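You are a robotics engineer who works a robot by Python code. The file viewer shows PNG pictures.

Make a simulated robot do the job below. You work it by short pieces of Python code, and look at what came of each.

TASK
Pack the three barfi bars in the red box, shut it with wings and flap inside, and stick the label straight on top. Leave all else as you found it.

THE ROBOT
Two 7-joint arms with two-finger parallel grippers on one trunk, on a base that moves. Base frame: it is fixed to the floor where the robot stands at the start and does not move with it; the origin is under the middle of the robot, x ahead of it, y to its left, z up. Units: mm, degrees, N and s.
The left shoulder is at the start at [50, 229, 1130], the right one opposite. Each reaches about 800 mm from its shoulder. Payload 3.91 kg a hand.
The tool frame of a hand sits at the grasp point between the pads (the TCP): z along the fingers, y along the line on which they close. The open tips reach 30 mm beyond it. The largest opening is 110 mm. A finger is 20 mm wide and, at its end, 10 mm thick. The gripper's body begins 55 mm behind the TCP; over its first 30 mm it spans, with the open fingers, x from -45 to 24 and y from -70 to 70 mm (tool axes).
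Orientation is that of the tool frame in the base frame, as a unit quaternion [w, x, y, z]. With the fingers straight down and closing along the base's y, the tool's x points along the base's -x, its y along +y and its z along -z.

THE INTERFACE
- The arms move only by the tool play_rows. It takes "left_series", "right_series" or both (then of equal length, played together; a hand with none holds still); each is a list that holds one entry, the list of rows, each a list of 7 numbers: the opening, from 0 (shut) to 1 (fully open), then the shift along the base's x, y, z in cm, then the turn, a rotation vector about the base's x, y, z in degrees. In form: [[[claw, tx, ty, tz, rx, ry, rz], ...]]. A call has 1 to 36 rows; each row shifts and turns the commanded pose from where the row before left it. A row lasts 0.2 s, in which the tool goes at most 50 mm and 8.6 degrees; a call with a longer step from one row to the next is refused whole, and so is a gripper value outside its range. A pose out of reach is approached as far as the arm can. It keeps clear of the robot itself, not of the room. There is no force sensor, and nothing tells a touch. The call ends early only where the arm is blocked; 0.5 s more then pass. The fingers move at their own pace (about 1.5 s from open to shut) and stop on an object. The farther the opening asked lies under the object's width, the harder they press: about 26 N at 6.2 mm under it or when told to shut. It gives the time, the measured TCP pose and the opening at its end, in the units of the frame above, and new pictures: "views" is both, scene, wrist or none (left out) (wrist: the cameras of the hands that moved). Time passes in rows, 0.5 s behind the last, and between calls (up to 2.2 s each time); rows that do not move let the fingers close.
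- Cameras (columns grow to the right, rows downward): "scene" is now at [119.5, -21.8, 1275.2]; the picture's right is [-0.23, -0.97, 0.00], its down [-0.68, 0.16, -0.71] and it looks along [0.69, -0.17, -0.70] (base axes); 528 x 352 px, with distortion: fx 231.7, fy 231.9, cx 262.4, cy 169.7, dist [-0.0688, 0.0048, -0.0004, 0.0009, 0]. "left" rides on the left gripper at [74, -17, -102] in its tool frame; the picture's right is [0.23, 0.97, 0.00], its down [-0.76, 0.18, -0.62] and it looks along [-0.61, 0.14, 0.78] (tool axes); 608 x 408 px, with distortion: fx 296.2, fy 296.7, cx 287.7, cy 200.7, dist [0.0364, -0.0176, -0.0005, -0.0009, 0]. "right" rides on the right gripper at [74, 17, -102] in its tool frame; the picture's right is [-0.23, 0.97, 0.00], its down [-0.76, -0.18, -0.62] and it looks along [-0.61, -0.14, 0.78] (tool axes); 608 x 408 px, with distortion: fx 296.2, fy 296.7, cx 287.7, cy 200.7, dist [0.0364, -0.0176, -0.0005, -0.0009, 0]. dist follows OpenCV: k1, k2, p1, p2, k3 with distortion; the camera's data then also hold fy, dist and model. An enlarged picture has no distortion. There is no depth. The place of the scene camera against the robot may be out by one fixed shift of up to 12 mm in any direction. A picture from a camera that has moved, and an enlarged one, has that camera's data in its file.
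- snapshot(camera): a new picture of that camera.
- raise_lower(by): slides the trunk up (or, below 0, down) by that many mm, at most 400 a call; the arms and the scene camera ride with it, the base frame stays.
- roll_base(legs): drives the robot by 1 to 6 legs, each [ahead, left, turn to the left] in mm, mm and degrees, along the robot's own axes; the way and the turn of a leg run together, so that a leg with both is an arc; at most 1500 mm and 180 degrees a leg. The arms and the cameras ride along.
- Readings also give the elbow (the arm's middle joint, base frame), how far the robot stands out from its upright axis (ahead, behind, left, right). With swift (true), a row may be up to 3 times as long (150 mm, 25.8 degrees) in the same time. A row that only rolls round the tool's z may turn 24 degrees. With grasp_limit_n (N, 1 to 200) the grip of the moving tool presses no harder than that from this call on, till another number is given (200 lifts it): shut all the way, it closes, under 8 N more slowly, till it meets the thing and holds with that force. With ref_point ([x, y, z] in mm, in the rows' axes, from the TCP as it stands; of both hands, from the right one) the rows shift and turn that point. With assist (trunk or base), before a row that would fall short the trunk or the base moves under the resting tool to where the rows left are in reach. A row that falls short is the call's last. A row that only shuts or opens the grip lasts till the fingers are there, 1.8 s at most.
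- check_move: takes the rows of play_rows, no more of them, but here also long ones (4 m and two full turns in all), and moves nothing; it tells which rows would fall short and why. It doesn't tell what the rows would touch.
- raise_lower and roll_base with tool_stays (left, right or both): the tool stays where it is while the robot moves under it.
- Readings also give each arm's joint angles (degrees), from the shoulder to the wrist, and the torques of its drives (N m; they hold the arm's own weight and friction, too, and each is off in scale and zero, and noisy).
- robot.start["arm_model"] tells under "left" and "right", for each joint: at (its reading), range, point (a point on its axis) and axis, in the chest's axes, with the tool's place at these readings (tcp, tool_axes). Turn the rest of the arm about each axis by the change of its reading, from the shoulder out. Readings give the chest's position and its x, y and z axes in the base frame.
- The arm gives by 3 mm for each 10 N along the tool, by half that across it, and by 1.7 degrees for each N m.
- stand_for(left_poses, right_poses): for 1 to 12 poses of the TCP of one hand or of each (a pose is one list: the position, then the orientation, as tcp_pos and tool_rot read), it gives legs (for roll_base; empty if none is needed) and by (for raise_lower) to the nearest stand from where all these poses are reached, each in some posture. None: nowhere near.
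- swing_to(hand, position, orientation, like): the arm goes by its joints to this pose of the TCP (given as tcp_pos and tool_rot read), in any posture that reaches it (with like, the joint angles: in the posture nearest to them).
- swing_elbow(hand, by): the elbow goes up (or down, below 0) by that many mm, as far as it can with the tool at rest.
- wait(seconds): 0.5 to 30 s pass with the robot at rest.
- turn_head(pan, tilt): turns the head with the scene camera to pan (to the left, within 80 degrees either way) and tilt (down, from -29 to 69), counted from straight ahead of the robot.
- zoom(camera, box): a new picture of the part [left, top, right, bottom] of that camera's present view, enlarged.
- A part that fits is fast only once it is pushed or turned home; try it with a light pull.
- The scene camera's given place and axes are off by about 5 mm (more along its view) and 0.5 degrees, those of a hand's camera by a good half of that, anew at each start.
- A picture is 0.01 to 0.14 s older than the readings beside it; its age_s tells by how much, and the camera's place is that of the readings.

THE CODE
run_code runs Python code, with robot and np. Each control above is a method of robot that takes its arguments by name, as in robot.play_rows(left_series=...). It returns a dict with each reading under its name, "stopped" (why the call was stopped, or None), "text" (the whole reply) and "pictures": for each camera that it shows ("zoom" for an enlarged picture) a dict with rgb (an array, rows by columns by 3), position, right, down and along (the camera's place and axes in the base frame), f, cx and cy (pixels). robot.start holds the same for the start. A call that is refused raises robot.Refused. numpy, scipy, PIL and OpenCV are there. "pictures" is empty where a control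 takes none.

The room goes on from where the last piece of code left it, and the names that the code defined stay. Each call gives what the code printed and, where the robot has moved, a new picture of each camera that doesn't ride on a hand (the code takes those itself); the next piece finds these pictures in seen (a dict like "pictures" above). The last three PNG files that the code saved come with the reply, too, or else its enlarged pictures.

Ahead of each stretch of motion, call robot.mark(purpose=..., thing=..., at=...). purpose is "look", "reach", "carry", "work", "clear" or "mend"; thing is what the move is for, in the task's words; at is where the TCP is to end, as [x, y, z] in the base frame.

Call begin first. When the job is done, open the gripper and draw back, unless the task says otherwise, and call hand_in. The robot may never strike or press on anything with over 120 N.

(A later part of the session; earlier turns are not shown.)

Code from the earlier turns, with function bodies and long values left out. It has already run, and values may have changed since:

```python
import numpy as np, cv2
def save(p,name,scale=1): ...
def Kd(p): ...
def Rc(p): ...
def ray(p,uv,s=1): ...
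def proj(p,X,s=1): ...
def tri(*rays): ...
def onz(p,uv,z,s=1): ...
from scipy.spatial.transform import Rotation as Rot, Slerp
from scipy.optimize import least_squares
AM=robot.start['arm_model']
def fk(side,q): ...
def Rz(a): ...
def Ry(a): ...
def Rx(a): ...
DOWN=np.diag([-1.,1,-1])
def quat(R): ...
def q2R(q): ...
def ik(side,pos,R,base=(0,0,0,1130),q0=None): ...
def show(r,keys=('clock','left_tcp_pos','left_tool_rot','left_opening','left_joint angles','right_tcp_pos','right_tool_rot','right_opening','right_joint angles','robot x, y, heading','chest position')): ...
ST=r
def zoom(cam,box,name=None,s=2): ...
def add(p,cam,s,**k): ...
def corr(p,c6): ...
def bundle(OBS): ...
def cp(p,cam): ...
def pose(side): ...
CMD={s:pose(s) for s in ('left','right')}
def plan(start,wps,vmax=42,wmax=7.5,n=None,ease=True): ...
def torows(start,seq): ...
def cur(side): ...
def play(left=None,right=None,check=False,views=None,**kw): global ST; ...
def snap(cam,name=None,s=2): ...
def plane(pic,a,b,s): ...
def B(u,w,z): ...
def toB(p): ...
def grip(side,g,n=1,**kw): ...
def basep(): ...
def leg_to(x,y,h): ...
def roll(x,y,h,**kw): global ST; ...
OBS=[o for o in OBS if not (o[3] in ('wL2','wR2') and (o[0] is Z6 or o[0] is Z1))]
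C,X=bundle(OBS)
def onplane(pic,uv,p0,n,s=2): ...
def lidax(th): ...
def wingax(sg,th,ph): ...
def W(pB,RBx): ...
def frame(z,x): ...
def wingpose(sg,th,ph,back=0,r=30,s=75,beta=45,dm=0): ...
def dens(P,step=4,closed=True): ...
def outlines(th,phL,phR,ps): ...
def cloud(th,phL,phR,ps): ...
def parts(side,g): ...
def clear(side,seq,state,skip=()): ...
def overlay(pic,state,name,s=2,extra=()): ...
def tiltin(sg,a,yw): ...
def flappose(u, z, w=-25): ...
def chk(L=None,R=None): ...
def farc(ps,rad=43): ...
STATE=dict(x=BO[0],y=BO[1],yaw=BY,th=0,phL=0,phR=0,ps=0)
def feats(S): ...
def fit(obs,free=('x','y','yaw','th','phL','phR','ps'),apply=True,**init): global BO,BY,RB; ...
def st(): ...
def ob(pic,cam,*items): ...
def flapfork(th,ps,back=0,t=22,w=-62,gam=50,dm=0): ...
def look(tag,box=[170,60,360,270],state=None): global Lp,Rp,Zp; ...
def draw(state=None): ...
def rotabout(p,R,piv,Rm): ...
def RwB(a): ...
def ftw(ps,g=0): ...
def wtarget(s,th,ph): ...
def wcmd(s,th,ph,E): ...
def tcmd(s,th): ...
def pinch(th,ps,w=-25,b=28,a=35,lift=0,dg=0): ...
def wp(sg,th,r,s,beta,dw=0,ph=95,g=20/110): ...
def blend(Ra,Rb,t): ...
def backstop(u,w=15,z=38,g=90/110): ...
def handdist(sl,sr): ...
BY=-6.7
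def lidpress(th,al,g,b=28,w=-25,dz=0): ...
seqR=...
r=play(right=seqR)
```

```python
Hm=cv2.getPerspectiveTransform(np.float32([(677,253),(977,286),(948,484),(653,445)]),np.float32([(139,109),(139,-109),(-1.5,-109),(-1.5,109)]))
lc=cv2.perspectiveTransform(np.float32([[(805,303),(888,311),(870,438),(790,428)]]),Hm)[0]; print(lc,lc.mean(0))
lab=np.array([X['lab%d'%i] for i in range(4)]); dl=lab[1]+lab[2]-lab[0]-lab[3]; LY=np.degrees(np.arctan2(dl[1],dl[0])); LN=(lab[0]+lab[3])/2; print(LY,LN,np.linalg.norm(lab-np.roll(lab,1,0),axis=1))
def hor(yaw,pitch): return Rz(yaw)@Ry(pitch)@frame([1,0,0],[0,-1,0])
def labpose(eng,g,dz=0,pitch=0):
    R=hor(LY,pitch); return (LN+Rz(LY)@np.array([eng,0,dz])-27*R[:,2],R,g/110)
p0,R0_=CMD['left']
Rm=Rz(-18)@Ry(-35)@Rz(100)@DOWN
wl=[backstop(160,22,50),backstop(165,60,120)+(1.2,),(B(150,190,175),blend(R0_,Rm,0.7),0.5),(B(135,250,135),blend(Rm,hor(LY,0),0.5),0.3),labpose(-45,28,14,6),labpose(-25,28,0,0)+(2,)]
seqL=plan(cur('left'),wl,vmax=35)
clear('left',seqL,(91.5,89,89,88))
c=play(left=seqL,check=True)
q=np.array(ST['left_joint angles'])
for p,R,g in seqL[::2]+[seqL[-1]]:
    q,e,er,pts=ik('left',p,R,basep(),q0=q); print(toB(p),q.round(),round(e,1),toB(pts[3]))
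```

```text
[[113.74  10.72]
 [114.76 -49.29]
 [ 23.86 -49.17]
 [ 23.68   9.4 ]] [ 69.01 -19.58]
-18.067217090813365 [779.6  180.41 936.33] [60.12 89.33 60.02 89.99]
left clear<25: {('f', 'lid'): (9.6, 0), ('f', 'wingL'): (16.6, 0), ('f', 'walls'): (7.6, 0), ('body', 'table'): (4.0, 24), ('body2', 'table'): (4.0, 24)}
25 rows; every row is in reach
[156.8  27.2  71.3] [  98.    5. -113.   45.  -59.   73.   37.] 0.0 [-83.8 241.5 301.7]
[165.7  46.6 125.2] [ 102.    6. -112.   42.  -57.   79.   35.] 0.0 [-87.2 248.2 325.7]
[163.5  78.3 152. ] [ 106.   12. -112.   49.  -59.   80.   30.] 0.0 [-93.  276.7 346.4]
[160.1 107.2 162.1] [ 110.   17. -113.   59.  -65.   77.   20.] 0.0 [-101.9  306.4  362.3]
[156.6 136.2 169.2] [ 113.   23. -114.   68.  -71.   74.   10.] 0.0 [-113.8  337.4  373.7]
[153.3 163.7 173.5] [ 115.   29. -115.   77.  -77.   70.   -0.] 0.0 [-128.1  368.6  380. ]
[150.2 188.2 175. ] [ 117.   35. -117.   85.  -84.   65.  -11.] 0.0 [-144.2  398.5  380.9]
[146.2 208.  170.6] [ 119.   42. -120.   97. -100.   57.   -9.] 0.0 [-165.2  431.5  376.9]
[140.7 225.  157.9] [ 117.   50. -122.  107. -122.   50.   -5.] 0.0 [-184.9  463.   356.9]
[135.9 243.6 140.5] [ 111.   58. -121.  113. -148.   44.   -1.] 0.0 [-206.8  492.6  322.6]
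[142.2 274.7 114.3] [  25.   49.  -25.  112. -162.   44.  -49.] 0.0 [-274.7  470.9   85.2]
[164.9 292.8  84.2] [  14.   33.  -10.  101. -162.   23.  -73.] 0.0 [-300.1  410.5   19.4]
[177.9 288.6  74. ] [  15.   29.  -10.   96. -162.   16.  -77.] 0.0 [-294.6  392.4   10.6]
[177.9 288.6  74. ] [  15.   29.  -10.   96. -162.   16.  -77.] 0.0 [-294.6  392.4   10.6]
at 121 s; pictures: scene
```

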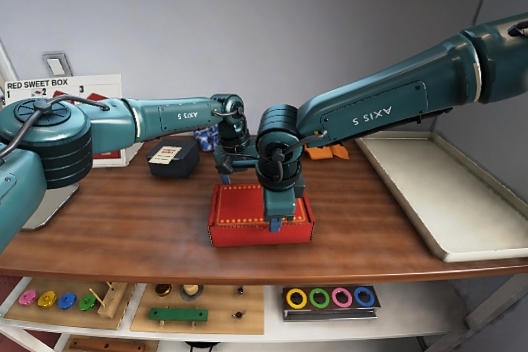

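```python
def ike(side,pos,R,q0,ez):
    b=basep(); Bm=Rz(b[2]); o=np.array([b[0],b[1],b[3]]); p=Bm.T@(np.array(pos)-o); Rt=Bm.T@R
    lo,hi=np.array(AM[side]['range']).T
    def f(q):
        t,Rq,pts=fk(side,q)
        return np.r_[t-p,np.degrees(Rot.from_matrix(Rq@Rt.T).as_rotvec())*3,(pts[3][2]+b[3]-862.3-ez)*0.05]
    s=least_squares(f,np.clip(q0,lo+3,hi-3),bounds=(lo+2,hi-2)); return s.x,np.linalg.norm(f(s.x)[:6])
def fkw(side,q):
    b=basep(); Bm=Rz(b[2]); o=np.array([b[0],b[1],b[3]]); t,R,pts=fk(side,q); return Bm@t+o,Bm@R,pts@Bm.T+o
def placepose(pitch,dz=0,eng=16):
    R=hor(BY,pitch); far=B(114,-19.6,66+dz); return far-R[:,2]*(90-eng+27),R
for ez in (170,220,270):
    q=np.array([70,40,-65,90,-45,-30,-100.]); print(ez)
    for nm,(p,R) in [('pre',labpose(-45,28,40,10)[:2]),('grasp',labpose(16,28)[:2]),('lift',labpose(10,28,40,12)[:2]),('mid',(B(70,150,130),hor(-12,12))),('over',placepose(12,30)),('place',placepose(12))]:
        q,e=ike('left',p,R,q,ez); print('  ',nm,toB(p),q.round(),round(e,1),toB(fkw('left',q)[2][3]))
```

```text
170
   pre [158.7 292.5 118.7] [  72.   67.  -90.  107.  -15.  -33. -170.] 0.4 [-245.1  519.7  226.1]
   grasp [218.1 280.6  74. ] [  60.   53.  -82.   86.  -49.  -31. -145.] 0.0 [-204.8  476.6  170. ]
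   lift [212.8 281.6 119.6] [  82.   58.  -98.   95.   -9.  -29. -170.] 0.5 [-201.   492.3  239. ]
   mid [ 70. 150. 130.] [  83.   48. -104.  127.   -6.  -77. -170.] 0.4 [-162.5  456.   237.3]
   over [ 15.2 -19.6 117. ] [  76.   10. -100.  114.   -3. -107. -170.] 0.1 [-91.9 268.3 192.4]
   place [ 15.2 -19.6  87. ] [  72.   10. -102.  111.   -7. -106. -169.] 0.0 [-98.5 269.  170. ]
220
   pre [158.7 292.5 118.7] [  73.   67.  -91.  107.  -14.  -33. -170.] 0.0 [-244.9  519.7  227. ]
   grasp [218.1 280.6  74. ] [  78.   52. -109.   86.  -47.  -40. -131.] 0.0 [-181.1  471.9  220. ]
   lift [212.8 281.6 119.6] [  82.   58.  -99.   95.   -9.  -29. -170.] 0.1 [-200.8  492.3  239.9]
   mid [ 70. 150. 130.] [  83.   48. -104.  127.   -6.  -77. -170.] 0.1 [-162.4  456.   238. ]
   over [ 15.2 -19.6 117. ] [  82.    9. -105.  114.    2. -107. -164.] 0.0 [-85.9 261.8 220. ]
   place [ 15.2 -19.6  87. ] [  82.    7. -111.  111.    3. -106. -158.] 0.0 [-85.7 253.2 220. ]
270
   pre [158.7 292.5 118.7] [  94.   65. -117.  107.  -21.  -36. -154.] 0.0 [-230.1  514.3  270. ]
   grasp [218.1 280.6  74. ] [  94.   46. -134.   86.  -43.  -49. -119.] 0.0 [-154.5  449.2  270. ]
   lift [212.8 281.6 119.6] [  93.   56. -114.   95.  -14.  -30. -157.] 0.0 [-192.1  486.9  270. ]
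   mid [ 70. 150. 130.] [  92.   46. -114.  127.   -4.  -78. -163.] 0.0 [-153.4  447.9  270. ]
   over [ 15.2 -19.6 117. ] [  92.    6. -113.  114.   12. -106. -153.] 0.0 [-81.9 244.2 270. ]
   place [ 15.2 -19.6  87. ] [  92.    3. -119.  111.   13. -105. -147.] 0.0 [-82.5 229.4 270. ]
at 121 s; pictures: none, as the robot has not moved
```

```python
def hor(yaw,pitch): return Rz(yaw)@Ry(pitch)@frame([1,0,0],[0,1,0])
q=np.array([90,60,-110,100,-15,-33,20.])
pre=labpose(-50,28,55,12)
for nm,(p,R) in [('pre',pre[:2]),('grasp',labpose(16,28)[:2]),('lift',labpose(10,28,40,12)[:2]),('mid',(B(70,150,130),hor(-12,12))),('over',placepose(12,30)),('place',placepose(12))]:
    q,e=ike('left',p,R,q,240); print('  ',nm,toB(p),q.round(),round(e,1),toB(fkw('left',q)[2][3]))
    if nm=='pre': qpre=q.copy()
seqL=plan(cur('left'),[backstop(160,22,50),backstop(166,55,115,60/110)+(1.2,),backstop(160,120,150,28/110)],vmax=35)
q0=np.array(ST['left_joint angles'])
for p,R,g in seqL: q0,e,er,pts=ik('left',p,R,basep(),q0=q0)
print(q0.round())
sim=[]
for t in np.linspace(0,1,11):
    p,R,pts=fkw('left',q0+(qpre-q0)*t); sim.append((p,R,28/110)); print(round(t,1),toB(p),toB(p+27*R[:,2]),toB(pts[3]))
clear('left',sim,(91.5,89,89,88))
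RV=tiltin(-1,0,90)
def rpress(u,w,z): return (B(u,w,z+27),RV,0)
seqR=plan(cur('right'),[(CMD['right'][0]+[0,-5,35],CMD['right'][1],0.3),rpress(70,-150,130)],n=len(seqL))
handdist(seqL,seqR); play(left=seqL,right=seqR,check=True)
```

```text
pre [154.  293.4 134.6] [ 78.  69. -93. 110.  -6. -33.   4.] 0.0 [-248.7  523.4  240. ]
   grasp [218.1 280.6  74. ] [  85.   50. -120.   86.  -46.  -43.   54.] 0.0 [-170.8  465.3  240. ]
   lift [212.8 281.6 119.6] [ 82.  58. -99.  95.  -9. -29.  10.] 0.0 [-200.7  492.2  240. ]
   mid [ 70. 150. 130.] [  84.   48. -105.  127.   -6.  -77.   10.] 0.0 [-161.7  455.5  240. ]
   over [ 15.2 -19.6 117. ] [  86.    8. -108.  114.    6. -107.   20.] 0.0 [-83.2 255.5 240. ]
   place [ 15.2 -19.6  87. ] [  86.    6. -114.  111.    7. -106.   27.] 0.0 [-83.2 244.5 240. ]
[ 109.   18. -111.   52.  -57.   83.   32.]
0.0 [160.  125.6 176.4] [160. 120. 150.] [-101.7  313.4  357. ]
0.1 [163.7 108.1 157.3] [165.   97.  132.8] [-103.8  339.3  340. ]
0.2 [166.7  95.1 148.3] [169.7  79.4 126.6] [-109.2  364.7  323.1]
0.3 [170.3  89.7 147. ] [175.7  70.4 128.9] [-117.7  389.2  306.9]
0.4 [175.   93.6 150.6] [183.4  72.2 136.4] [-129.2  412.8  291.7]
0.5 [180.3 107.6 155.9] [192.1  85.7 145.4] [-143.6  435.2  277.8]
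0.6 [184.7 131.6 160. ] [200.2 110.8 152.5] [-160.6  456.2  265.6]
0.7 [186.4 164.3 160.6] [205.5 146.  155.2] [-179.9  475.7  255.5]
0.8 [183.1 203.8 156.5] [205.4 189.1 152.2] [-201.3  493.5  247.7]
0.9 [172.9 247.7 147.6] [197.5 237.5 143.1] [-224.3  509.4  242.5]
1.0 [154.  293.4 134.6] [179.9 288.2 129. ] [-248.7  523.4  240. ]
left clear<25: {}
hands (np.float64(47.2), 4, 'body', 'cam')
7 rows; every row is in reach
at 121 s; pictures: scene
```

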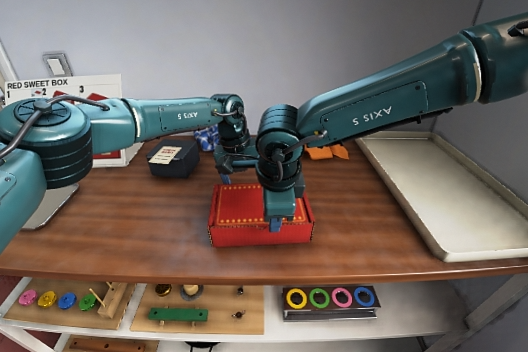

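```python
robot.mark(purpose="clear", thing="red box", at=seqL[-1][0].round().tolist())
r=play(left=seqL,right=seqR)
robot.mark(purpose="reach", thing="label", at=labpose(16,28)[0].round().tolist())
r=robot.swing_to(hand='left',position=[float(x) for x in pre[0]],orientation=[float(x) for x in quat(pre[1])],like=[float(x) for x in qpre]); ST=r; show(r)
CMD['left']=(pre[0].copy(),pre[1].copy()); print(pose('left')[0]-pre[0],toB(r['left_elbow']))
Lp=snap('left','l.png'); Za=zoom('scene',[195,170,330,260],'za.png'); Zb=zoom('scene',[135,125,215,190],'zb.png')
```

```text
left pos [ 692.7   38.1 1040. ] err [-0.6  1.4  1.3] roterr [-0.1  0.2 -0. ] open 28.3 q [108.2, 18.6, -110.2, 51.5, -57.6, 83.6, 32.4]
right pos [ 573.1 -227.  1018.1] err [ 1.3 -0.5 -1.2] roterr [ 0.5 -0.   0.1] open 0.0 q [117.6, 24.3, -120.3, 78.3, -61.0, 78.7, -49.1]
clock 122.6 chest [70.5, 7.1, 1130.6]
stopped: None
   clock 125.9
   left_tcp_pos [707.3, 204.5, 996.0]
   left_tool_rot [0.512, 0.628, 0.455, 0.371]
   left_opening 28.3
   left_joint angles [77.8, 68.7, -93.4, 109.5, -6.8, -33.0, 4.7]
   right_tcp_pos [573.2, -226.5, 1017.9]
   right_tool_rot [-0.002, 0.747, 0.665, 0.003]
   right_opening 0.0
   right_joint angles [117.5, 24.2, -120.4, 78.5, -61.1, 78.5, -48.8]
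   robot x, y, heading [69.9, 7.9, -9.9]
   chest position [70.2, 8.3, 1132.1]
[ 0.34  0.39 -0.94] [-247.8  525.   241.7]
at 126 s; pictures: scene, l.png, za.png, zb.png
```

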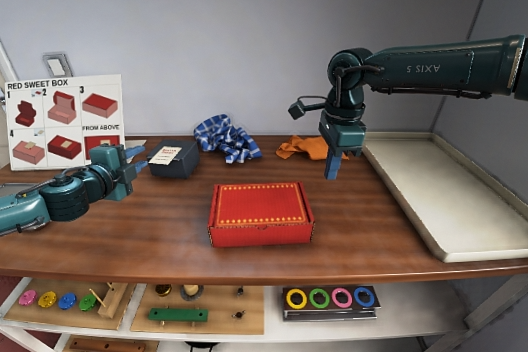

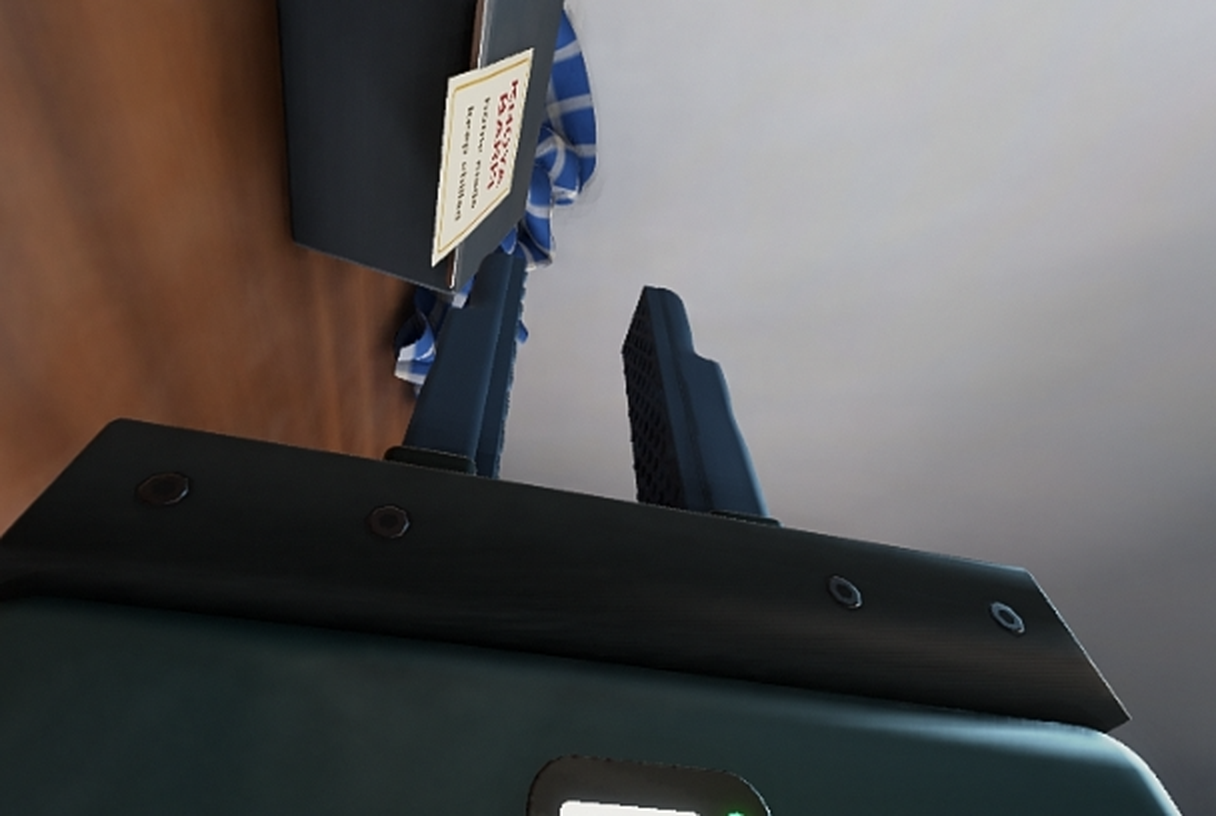

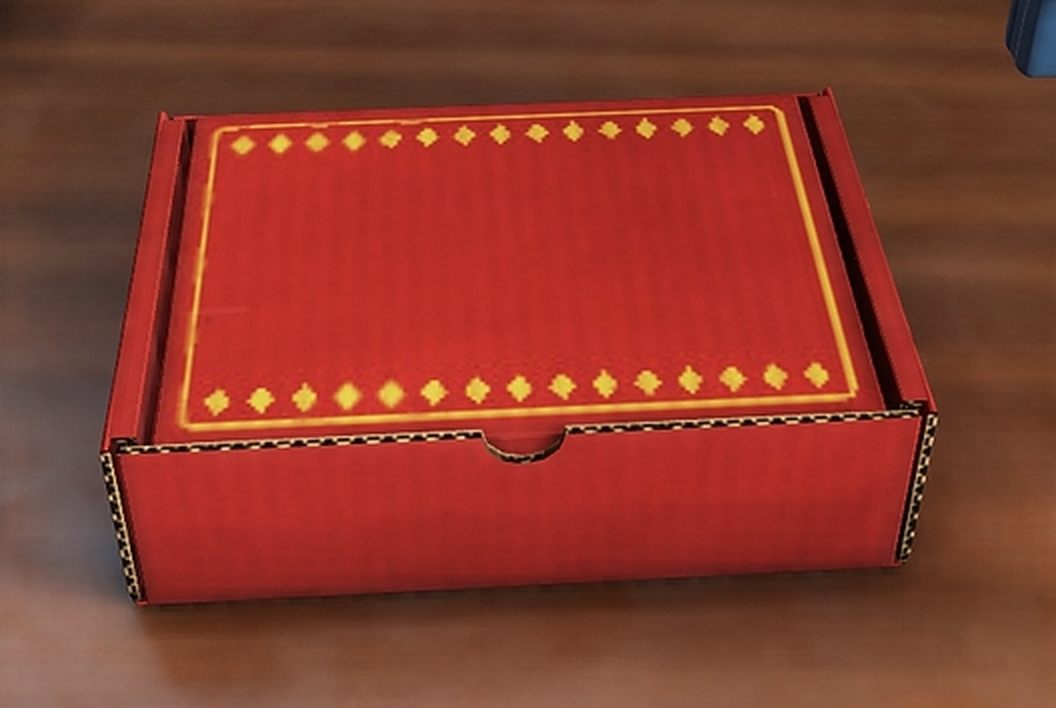

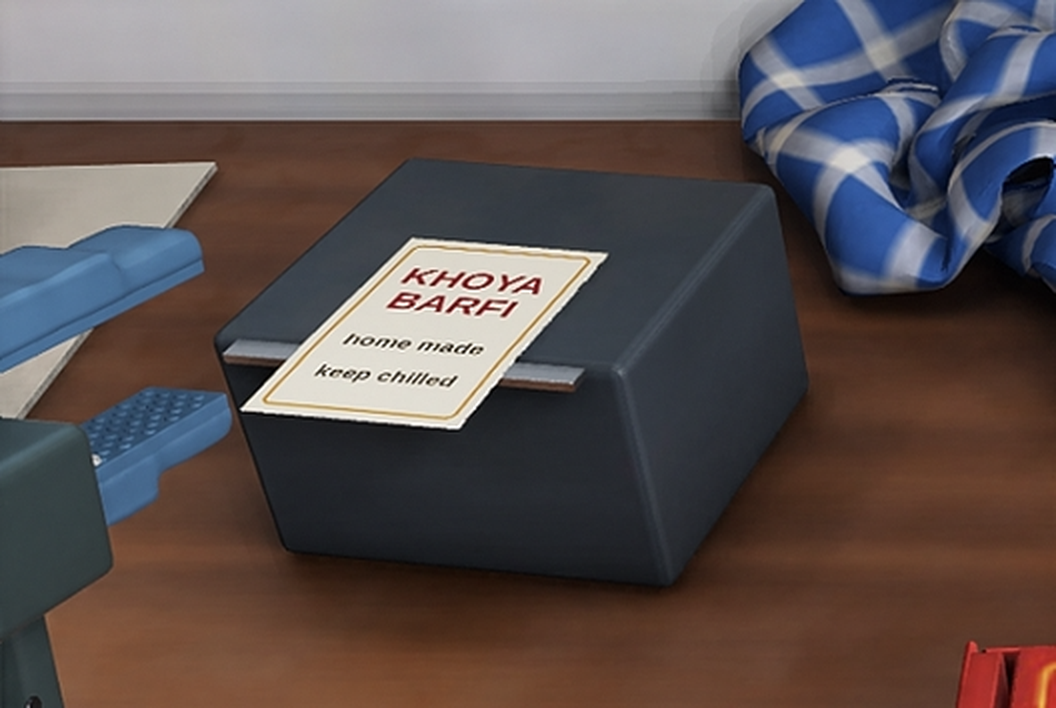

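```python
add(Lp,'left',2,lab0=(448,78),lab1=(534,47),lab2=(510,191),lab3=(432,267),dispR=(449,289))
add(Zb,'scene',2,lab0=(241,411),lab1=(411,238),lab2=(607,253),lab3=(461,430),dispL=(224,361),dispR=(574,392))
C2,X2=bundle(OBS); print(C2)
for n in ('lab0','lab1','lab2','lab3','dispL','dispR','FBL','FBR'): print(n,X[n].round(1),X2[n].round(1))
p,R=pose('left'); pic=corr(Lp,C2['left'])
for u in [(120,418),(1028,570),(0,540),(1130,718),(1105,735),(1175,810)]:
    o,v=ray(pic,u,2); o=R.T@(o-p); v=R.T@v; print(u,(o+v*(24-o[0])/v[0]).round(1))
lab=np.array([X2['lab%d'%i] for i in range(4)]); dl=lab[1]+lab[2]-lab[0]-lab[3]; LY=np.degrees(np.arctan2(dl[1],dl[0])); LN=(lab[0]+lab[3])/2; print(LY,LN,[(Rz(-LY)@(X2[k]-LN)).round(1) for k in ('dispL','dispR')])
```

```text
rms 0.6888371904312657
{'scene': array([ 1.6 ,  2.3 , 10.07, -0.14,  0.19,  0.15]), 'left': array([-1.56,  0.13,  1.56,  0.24, -0.12,  0.17]), 'right': array([-1.44,  0.52, -0.58,  0.09,  0.  , -0.14])}
lab0 [788.8 209.  936.6] [789.4 209.2 934.6]
lab1 [873.7 181.3 938. ] [873.9 181.4 936.5]
lab2 [855.9 123.9 938. ] [857.1 124.3 935.9]
lab3 [770.4 151.8 936.1] [771.7 152.1 934.2]
dispL [817.2 220.1 934.5] [817.8 220.3 933.2]
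dispR [787.8 125.  933.7] [787.5 125.4 933.3]
FBL [531.4  41.6 864.5] [531.4  41.9 863.5]
FBR [ 495.5 -173.7  863.8] [ 495.8 -173.5  862.5]
(120, 418) [ 24.  -52.4 -56.5]
(1028, 570) [ 24.   51.8 -56.8]
(0, 540) [ 24.  -52.8 -71.6]
(1130, 718) [ 24.   51.7 -74.5]
(1105, 735) [ 24.   47.  -76.6]
(1175, 810) [ 24.   49.7 -82.8]
-18.118195632425714 [780.52 180.65 934.4 ] [array([23. , 49.3, -1.2]), array([ 23.8, -50.3,  -1.1])]
at 126 s; pictures: none, as the robot has not moved
```

```python
CAL=C2; X=X2
seqL=plan(cur('left'),[labpose(-30,26,12,3),labpose(-6,24,0.5,0)+(1.8,)],vmax=18,wmax=4)
c=play(left=seqL+[labpose(16,20,0.5)],check=True)
r=play(left=seqL); print(toB(r['left_elbow']))
Lp=snap('left','l.png'); Zb=zoom('scene',[125,125,205,190],'zb.png')
p,R=pose('left'); print('near edge in tool',R.T@(LN-p))
print(proj(cp(Lp,'left'),lab,2))
```

```text
8 rows; every row is in reach
left pos [748.5 192.7 933.9] err [-0.7  1.8 -1. ] roterr [ 0.1 -0.1 -0.2] open 24.7 q [57.7, 56.9, -81.7, 91.3, -49.3, -33.0, 35.3]
clock 127.9 chest [70.2, 8.3, 1132.1]
[-219.3  488.1  171.6]
near edge in tool [-1.38  0.45 34.18]
[[608.09 183.94]
 [602.04  95.31]
 [563.26 252.78]
 [552.84 387.23]]
at 128 s; pictures: scene, l.png, zb.png
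```

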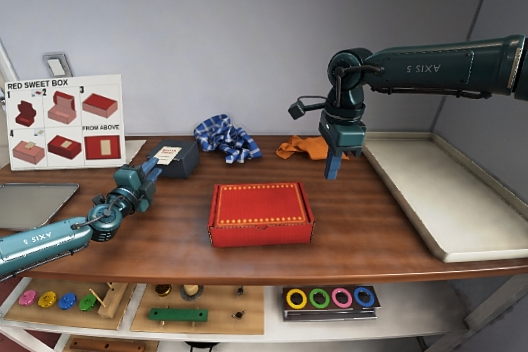

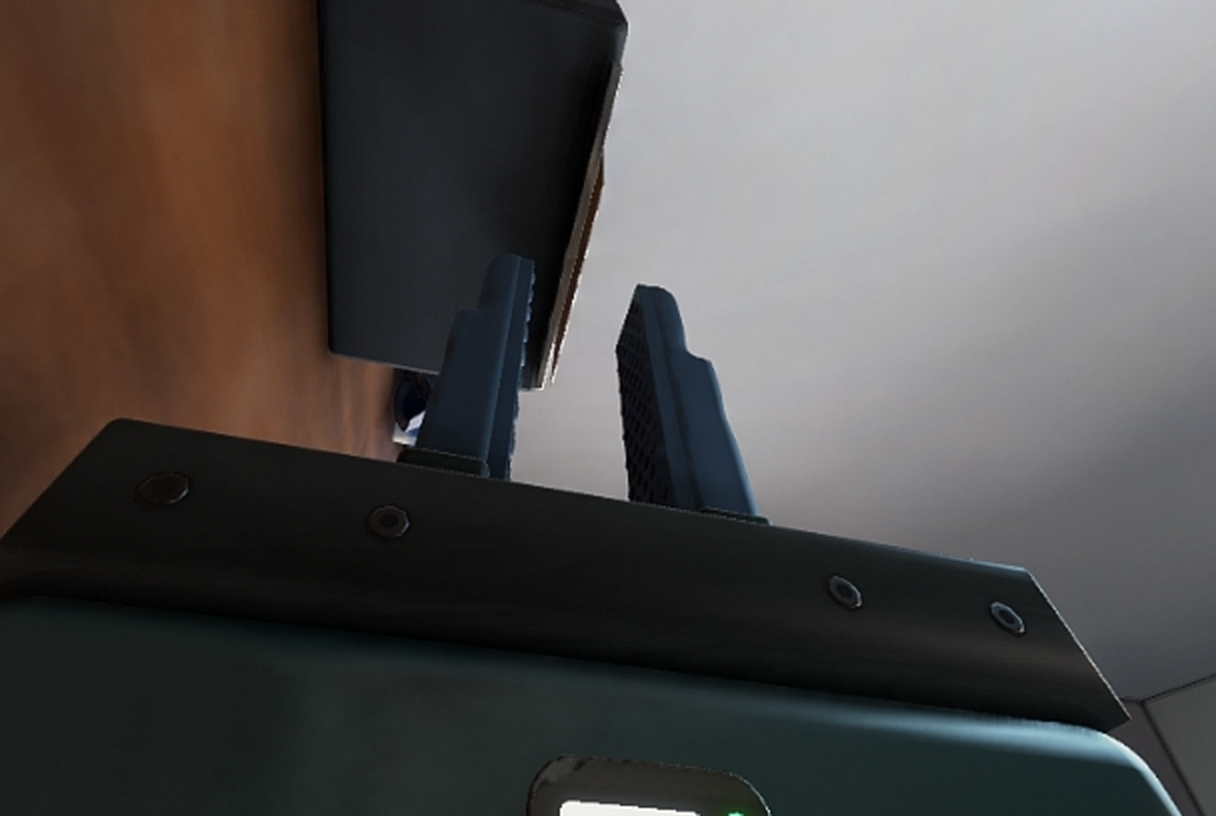

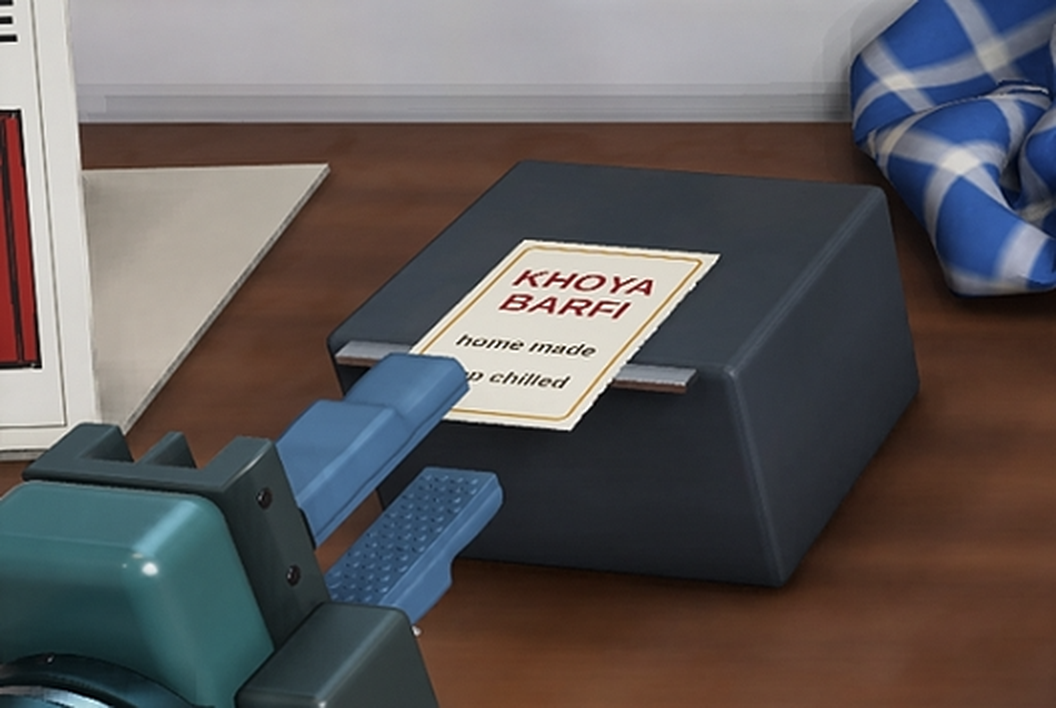

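```python
def lp2(eng,g,dz=0,pitch=0):
    p,R,g=labpose(eng,g,dz,pitch); return (p+Rz(LY)@np.array([0,-1.2,0]),R,g)
seqL=plan(cur('left'),[lp2(16.5,14,1.2)],vmax=8)
r=play(left=seqL)
p,R=pose('left'); print('near edge in tool',R.T@(LN-p))
r=grip('left',0)
Lp=snap('left','l.png'); Zb=zoom('scene',[125,125,205,190],'zb.png')
```

```text
left pos [770.  183.2 934.2] err [-0.2  0.4 -1.4] roterr [ 0.2 -0.4 -0.1] open 14.1 q [58.7, 53.1, -80.9, 85.9, -49.7, -30.7, 35.6]
clock 129.4 chest [70.2, 8.3, 1132.1]
near edge in tool [ 0.87  0.14 10.79]
left pos [770.1 183.3 934.3] err [-0.1  0.5 -1.3] roterr [ 0.2 -0.4 -0.1] open 0.3 q [58.7, 53.1, -80.9, 85.9, -49.7, -30.8, 35.6]
clock 130.0 chest [70.2, 8.3, 1132.1]
at 130 s; pictures: scene, l.png, zb.png
```

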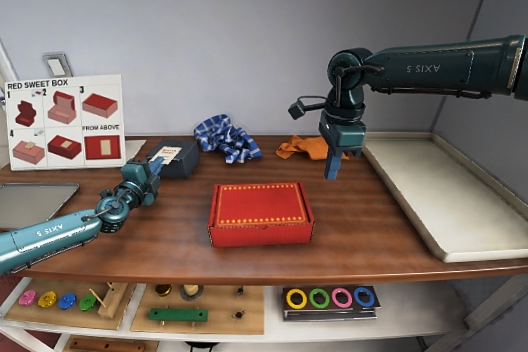

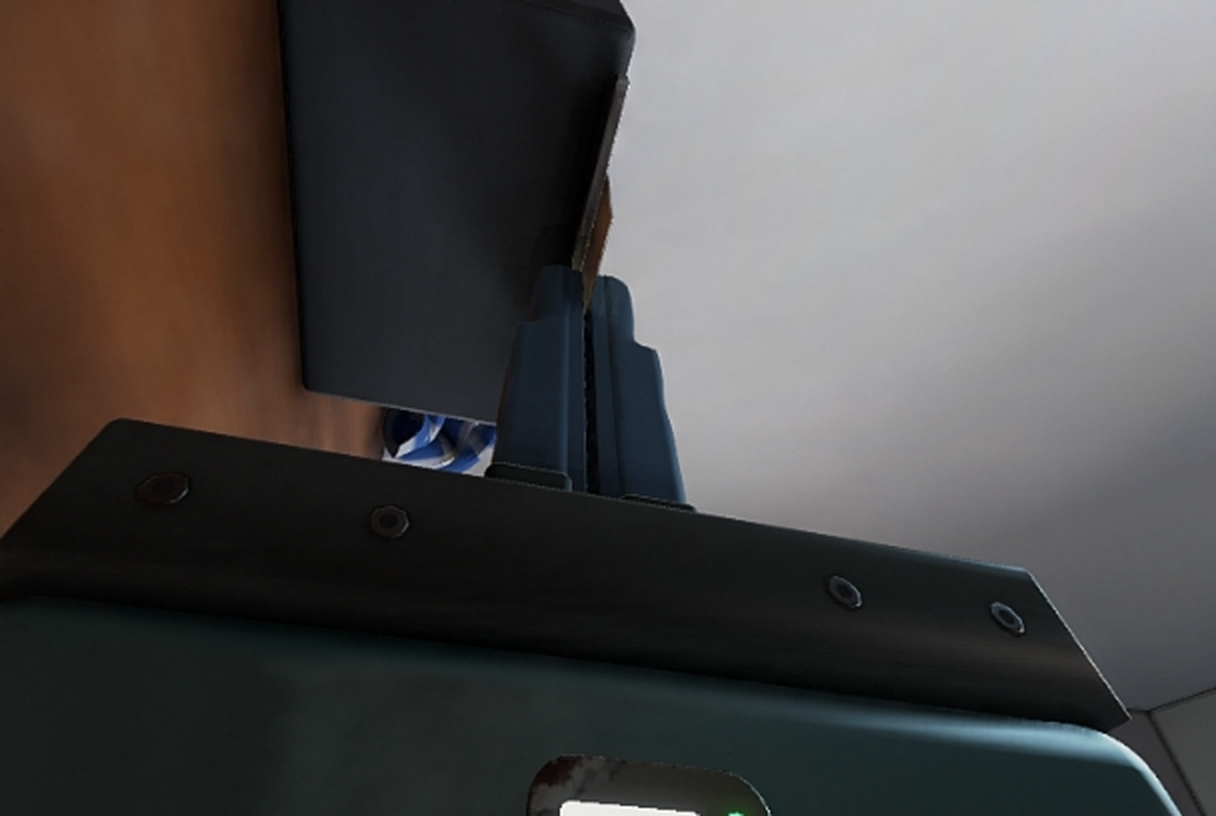

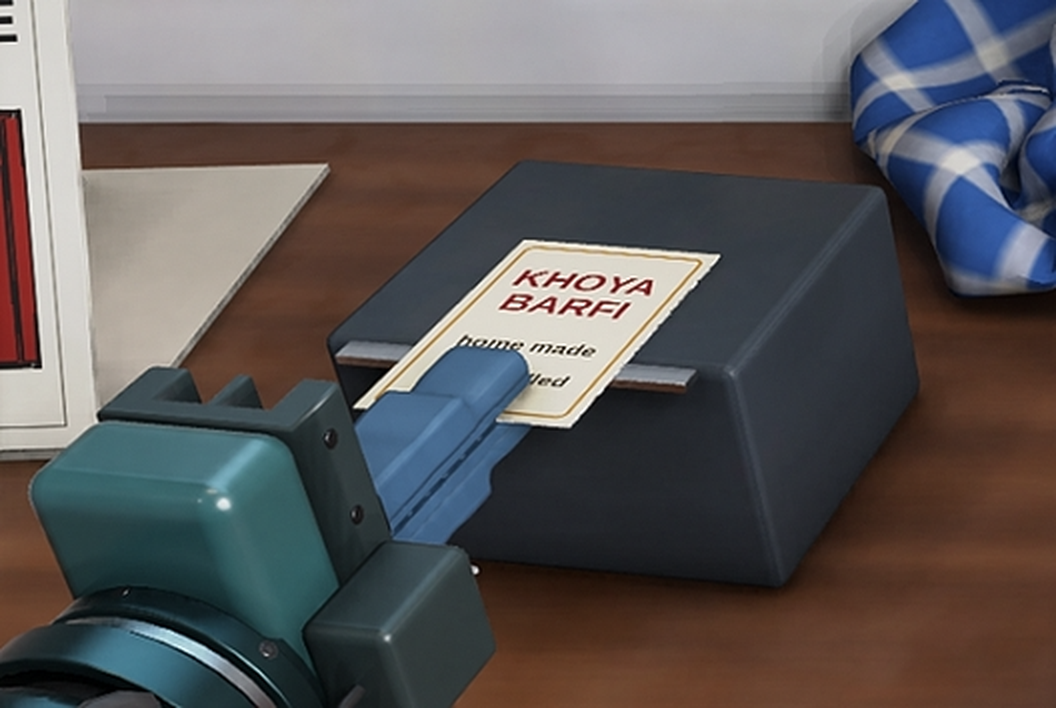

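```python
gp,gR=CMD['left']; far=gp+gR[:,2]*(10.8+90)
def peel(a,dz):
    p,R=rotabout(gp,gR,far,Rz(LY)@Ry(a)@Rz(-LY)); return (p+[0,0,dz],R,0)
robot.mark(purpose="carry", thing="label", at=placepose(12)[0].round().tolist())
seqL=[peel(1,0.2),peel(3,0.5),peel(5.5,1),peel(8,2),peel(10,4),peel(11.5,8),peel(12,14),peel(12,21),peel(12,26)]
c=play(left=seqL,check=True)
r=play(left=seqL)
Lp=snap('left','l.png'); Zb=zoom('scene',[115,115,205,190],'zb.png')
```

```text
9 rows; every row is in reach
left pos [773.1 182.6 983.4] err [0.8 0.5 0.8] roterr [0.1 0.2 0.1] open 0.3 q [79.8, 56.9, -95.7, 92.8, -6.5, -27.9, 6.7]
clock 132.1 chest [70.2, 8.3, 1132.1]
at 132 s; pictures: scene, l.png, zb.png
```

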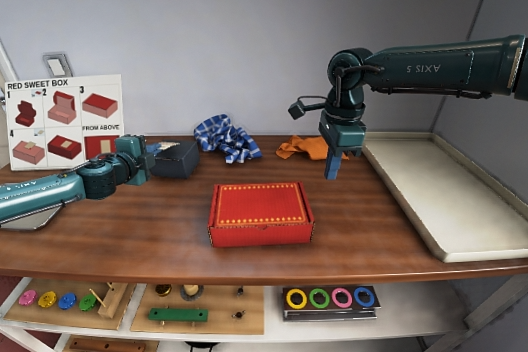

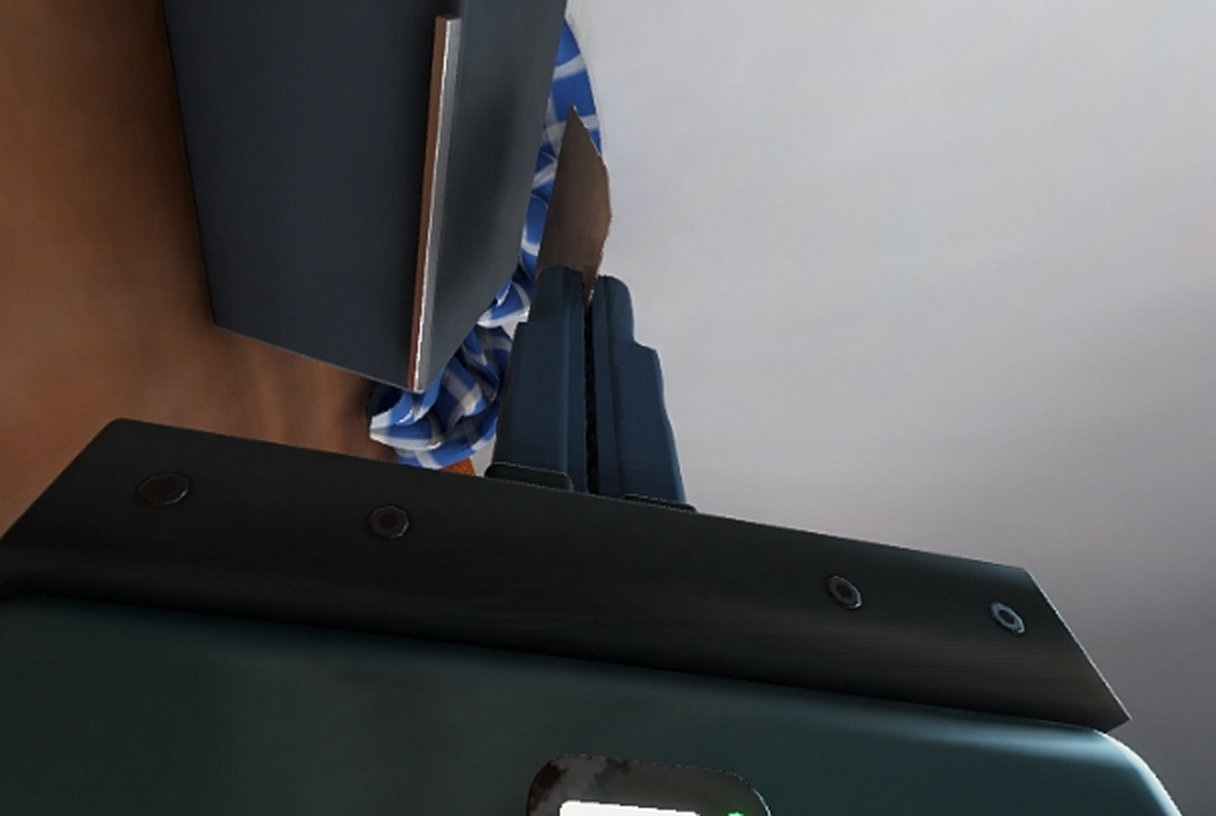

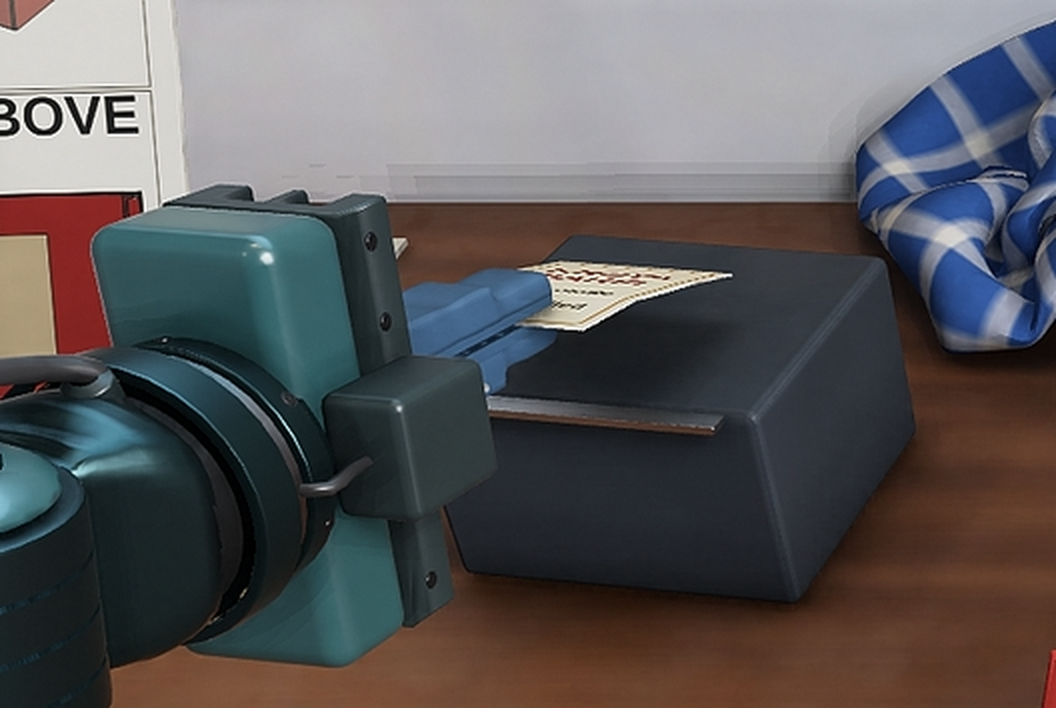

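```python
p,R=pose('left')
def intool(pic,u,ax,val,s=2,side='left'):
    p,R=pose(side); o,v=ray(pic,u,s); o=R.T@(o-p); v=R.T@v; return (o+v*(val-o[ax])/v[ax]).round(1)
print('far left',intool(cp(Lp,'left'),(573,104),0,30.9),'near left',intool(cp(Lp,'left'),(611,215),0,30.9))
print('far right',intool(cp(Zb,'scene'),(733,275),0,-29.1),'near right',intool(cp(Zb,'scene'),(583,331),0,-29.1))
obs=ob(Za,'scene',('FTL',(100,451)),('FTR',(939,412)),('FBL',(136,603)),('FBR',(905,564)),('BTL',(161,113)),('BTR',(830,87)))
S=fit(obs,free=('x','y','yaw'))
pic=cp(Za,'scene')
ln=[toB(onz(pic,u,862.3+z,2)) for u,z in [((217,128),65.5),((779,106),65.5),((856,393),62),((183,428),62)]]; print(ln)
```

```text
far left [ 30.9 -10.8  86.7] near left [30.9 -3.   7.6]
far right [-29.1 -10.6 102.6] near right [-29.1  -1.6  12.2]
{'x': 520.3, 'y': -70.2, 'yaw': -6.1, 'th': 90.0, 'phL': 89.0, 'phR': 89.0, 'ps': 90.0}
[('FTL', 1.0), ('FTR', 1.1), ('FBL', 0.6), ('FBR', 0.5), ('BTL', 0.8), ('BTR', 1.0)]
[array([128.1,  90.2,  65.5]), array([128.4, -90.2,  65.5]), array([  8.2, -90. ,  62. ]), array([ 6.9, 89.6, 62. ])]
at 132 s; pictures: none, as the robot has not moved
```

```python
BY=-6.0; STATE['yaw']=BY
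FAR=np.array([0.9,-10.5,99.3])
def lay(zfar,pitch=12,u=114,w=-19.6,yaw=0):
    R=hor(BY+yaw,pitch); return (B(u,w,zfar)-R@FAR,R,0)
RV=tiltin(-1,0,90)
seqL=plan(cur('left'),[(B(150,255,138),hor(-16,12),0),(B(45,130,142),hor(-10,12),0),lay(96,w=10),lay(86)+(2,)],vmax=32)
seqR=plan(cur('right'),[rpress(104,-19.6,122)],n=len(seqL))
clear('left',seqL,(91.5,89,89,88)); handdist(seqL,seqR)
c=play(left=seqL,right=seqR,check=True)
if 'every row' in c['text']:
    r=play(left=seqL,right=seqR)
    Lp=snap('left','l.png'); Rp=snap('right','r.png'); Zp=zoom('scene',[195,160,330,250],'z.png')
```

```text
left clear<25: {}
hands (np.float64(43.1), 12, 'f+', 'f-')
15 rows; every row is in reach
left pos [536.2 -92.6 980.8] err [-0.9 -0.   1.6] roterr [ 0.1  0.1 -0. ] open 0.3 q [72.8, 10.1, -96.9, 112.6, -6.2, -106.9, 6.2]
right pos [ 620.4  -99.  1010.6] err [-1.2  1.5 -0.7] roterr [ 0.3 -0.  -0.2] open 0.0 q [110.6, 1.0, -117.0, 55.0, -57.6, 81.7, -47.3]
clock 135.5 chest [70.2, 8.4, 1132.1]
at 136 s; pictures: scene, l.png, r.png, z.png
```

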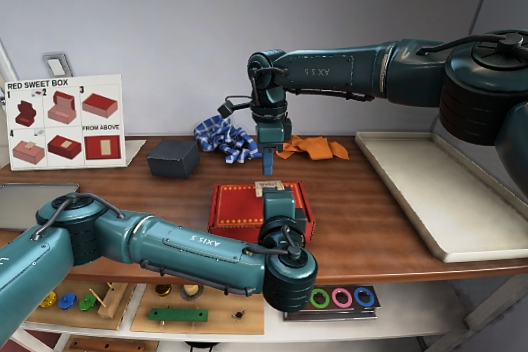

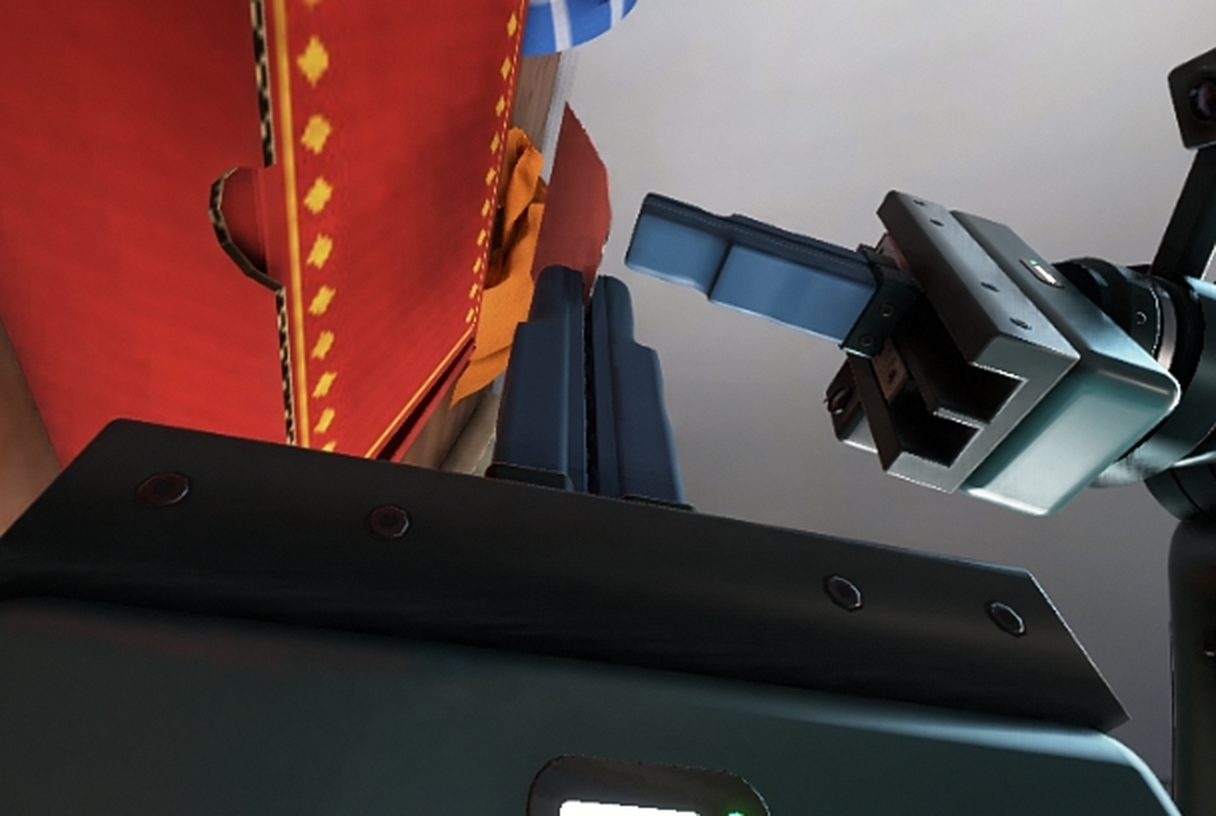

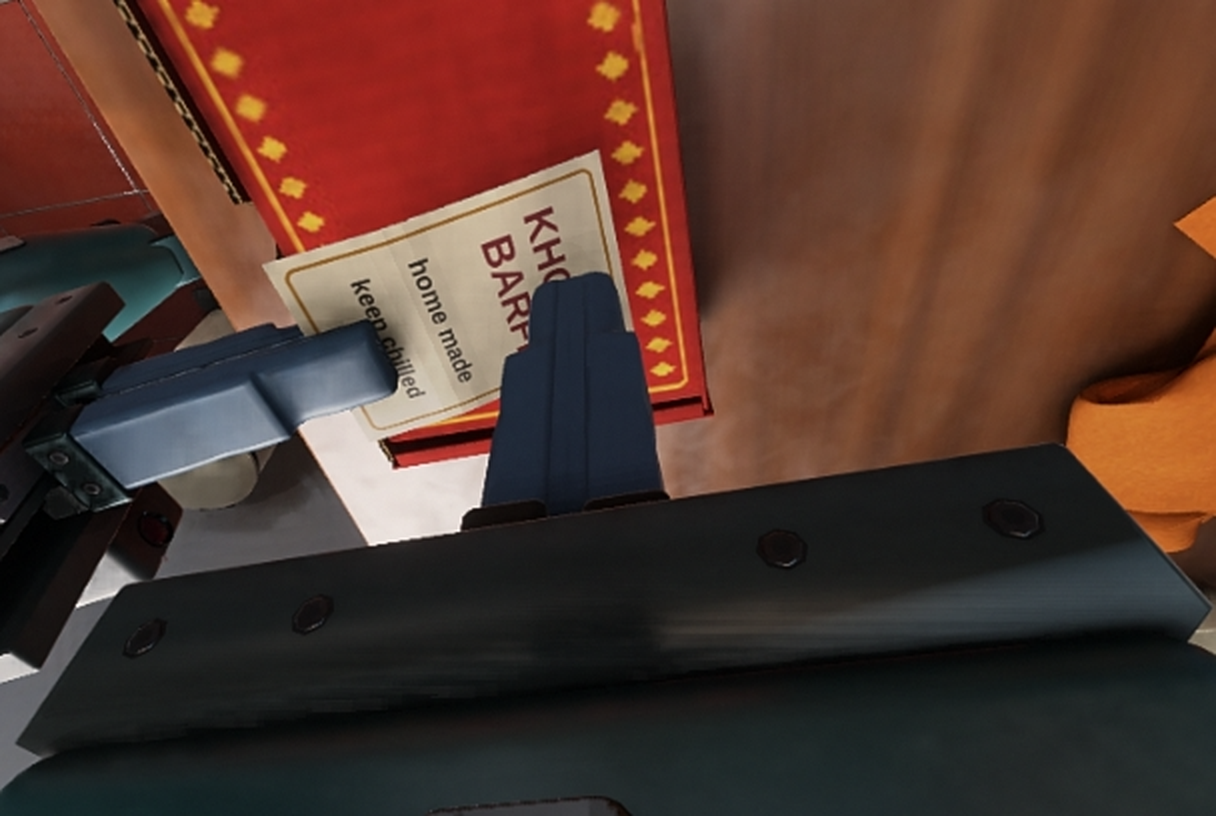

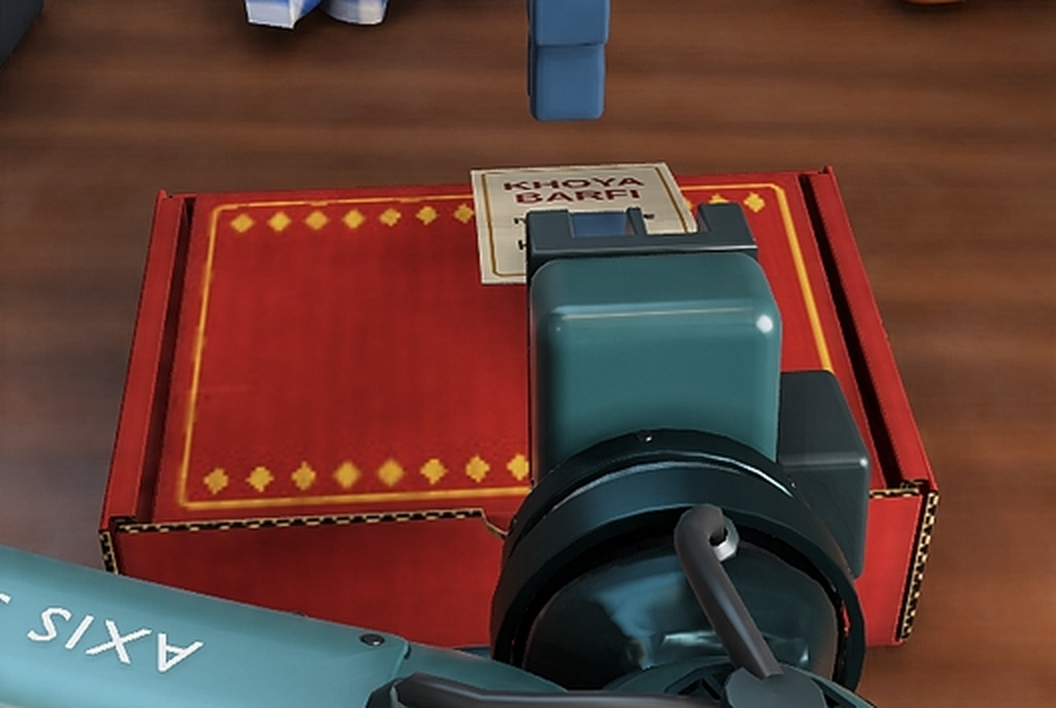

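```python
l,r_,z=cp(Lp,'left'),cp(Rp,'right'),cp(Zp,'scene')
fl,e=tri(ray(r_,(599,149),2),ray(z,(470,170),2),ray(l,(567,102),2)); print('far left',toB(fl),e)
nl,e=tri(ray(r_,(262,264),2),ray(z,(482,284),2),ray(l,(611,215),2)); print('near left',toB(nl),e)
fl2,e=tri(ray(r_,(599,149),2),ray(z,(470,170),2)); print('far right',toB(onz(z,(667,163),fl2[2],2)),toB(fl2))
c_,e=tri(ray(r_,(689,388),2),ray(z,(779,185),2)); print('lid frame back right',toB(c_),e)
d1,e=tri(ray(r_,(292,187),2),ray(z,(477,468),2),ray(l,(317,195),2)); print('diamond front',toB(d1),e)
print('tcp',toB(pose('left')[0]),'tip',toB(pose('left')[0]+27*pose('left')[1][:,2]))
```

```text
far left [115.1   9.4  86. ] [0.3, 0.2, 0.3]
near left [ 30.5   9.6 114.1] [0.5, 0.9, 0.6]
far right [114.8 -51.5  86.2] [115.1   9.6  86.2]
lid frame back right [130.5 -91.4  63.7] [0.5, 0.5]
diamond front [15.8  9.3 60.9] [4.3, 2.4, 6.4]
tcp [ 18.2 -20.6 118.5] tip [ 44.6 -20.6 112.9]
at 136 s; pictures: none, as the robot has not moved
```

```python
robot.mark(purpose="carry", thing="label", at=(CMD['left'][0]+[-4,1,-37]).round().tolist())
p0,R0_=CMD['left']
def off(du,dw,dz,g=0): return (p0+Rz(BY)@np.array([du,dw,dz]),R0_,g)
seqL=[off(-0.2,0.4,-4),off(-0.5,1,-11),off(-0.7,1.3,-18),off(-0.8,1.3,-22.5),off(-1.8,1.3,-26.5),off(-2.9,1.3,-30.5),off(-3.8,1.3,-34),off(-4.3,1.3,-36.5)]
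seqR=plan(cur('right'),[rpress(104,-20.5,82)],n=len(seqL))
r=play(left=seqL,right=seqR)
Lp=snap('left','l.png'); Rp=snap('right','r.png'); Zp=zoom('scene',[195,160,330,250],'z.png')
print('tip',toB(pose('left')[0]+27*pose('left')[1][:,2]))
```

```text
left pos [532.4 -91.5 942.6] err [-0.5 -0.7 -0.1] roterr [ 0.1  0.1 -0. ] open 0.3 q [69.1, 10.1, -100.4, 110.3, -10.2, -105.5, 9.1]
right pos [622.1 -99.  969.9] err [ 0.5  2.4 -1.4] roterr [ 0.3 -0.  -0.2] open 0.0 q [107.0, 1.2, -118.2, 56.4, -59.7, 77.7, -46.3]
clock 137.6 chest [70.2, 8.4, 1132.1]
tip [ 40.7 -19.9  74.7]
at 138 s; pictures: scene, l.png, r.png, z.png
```

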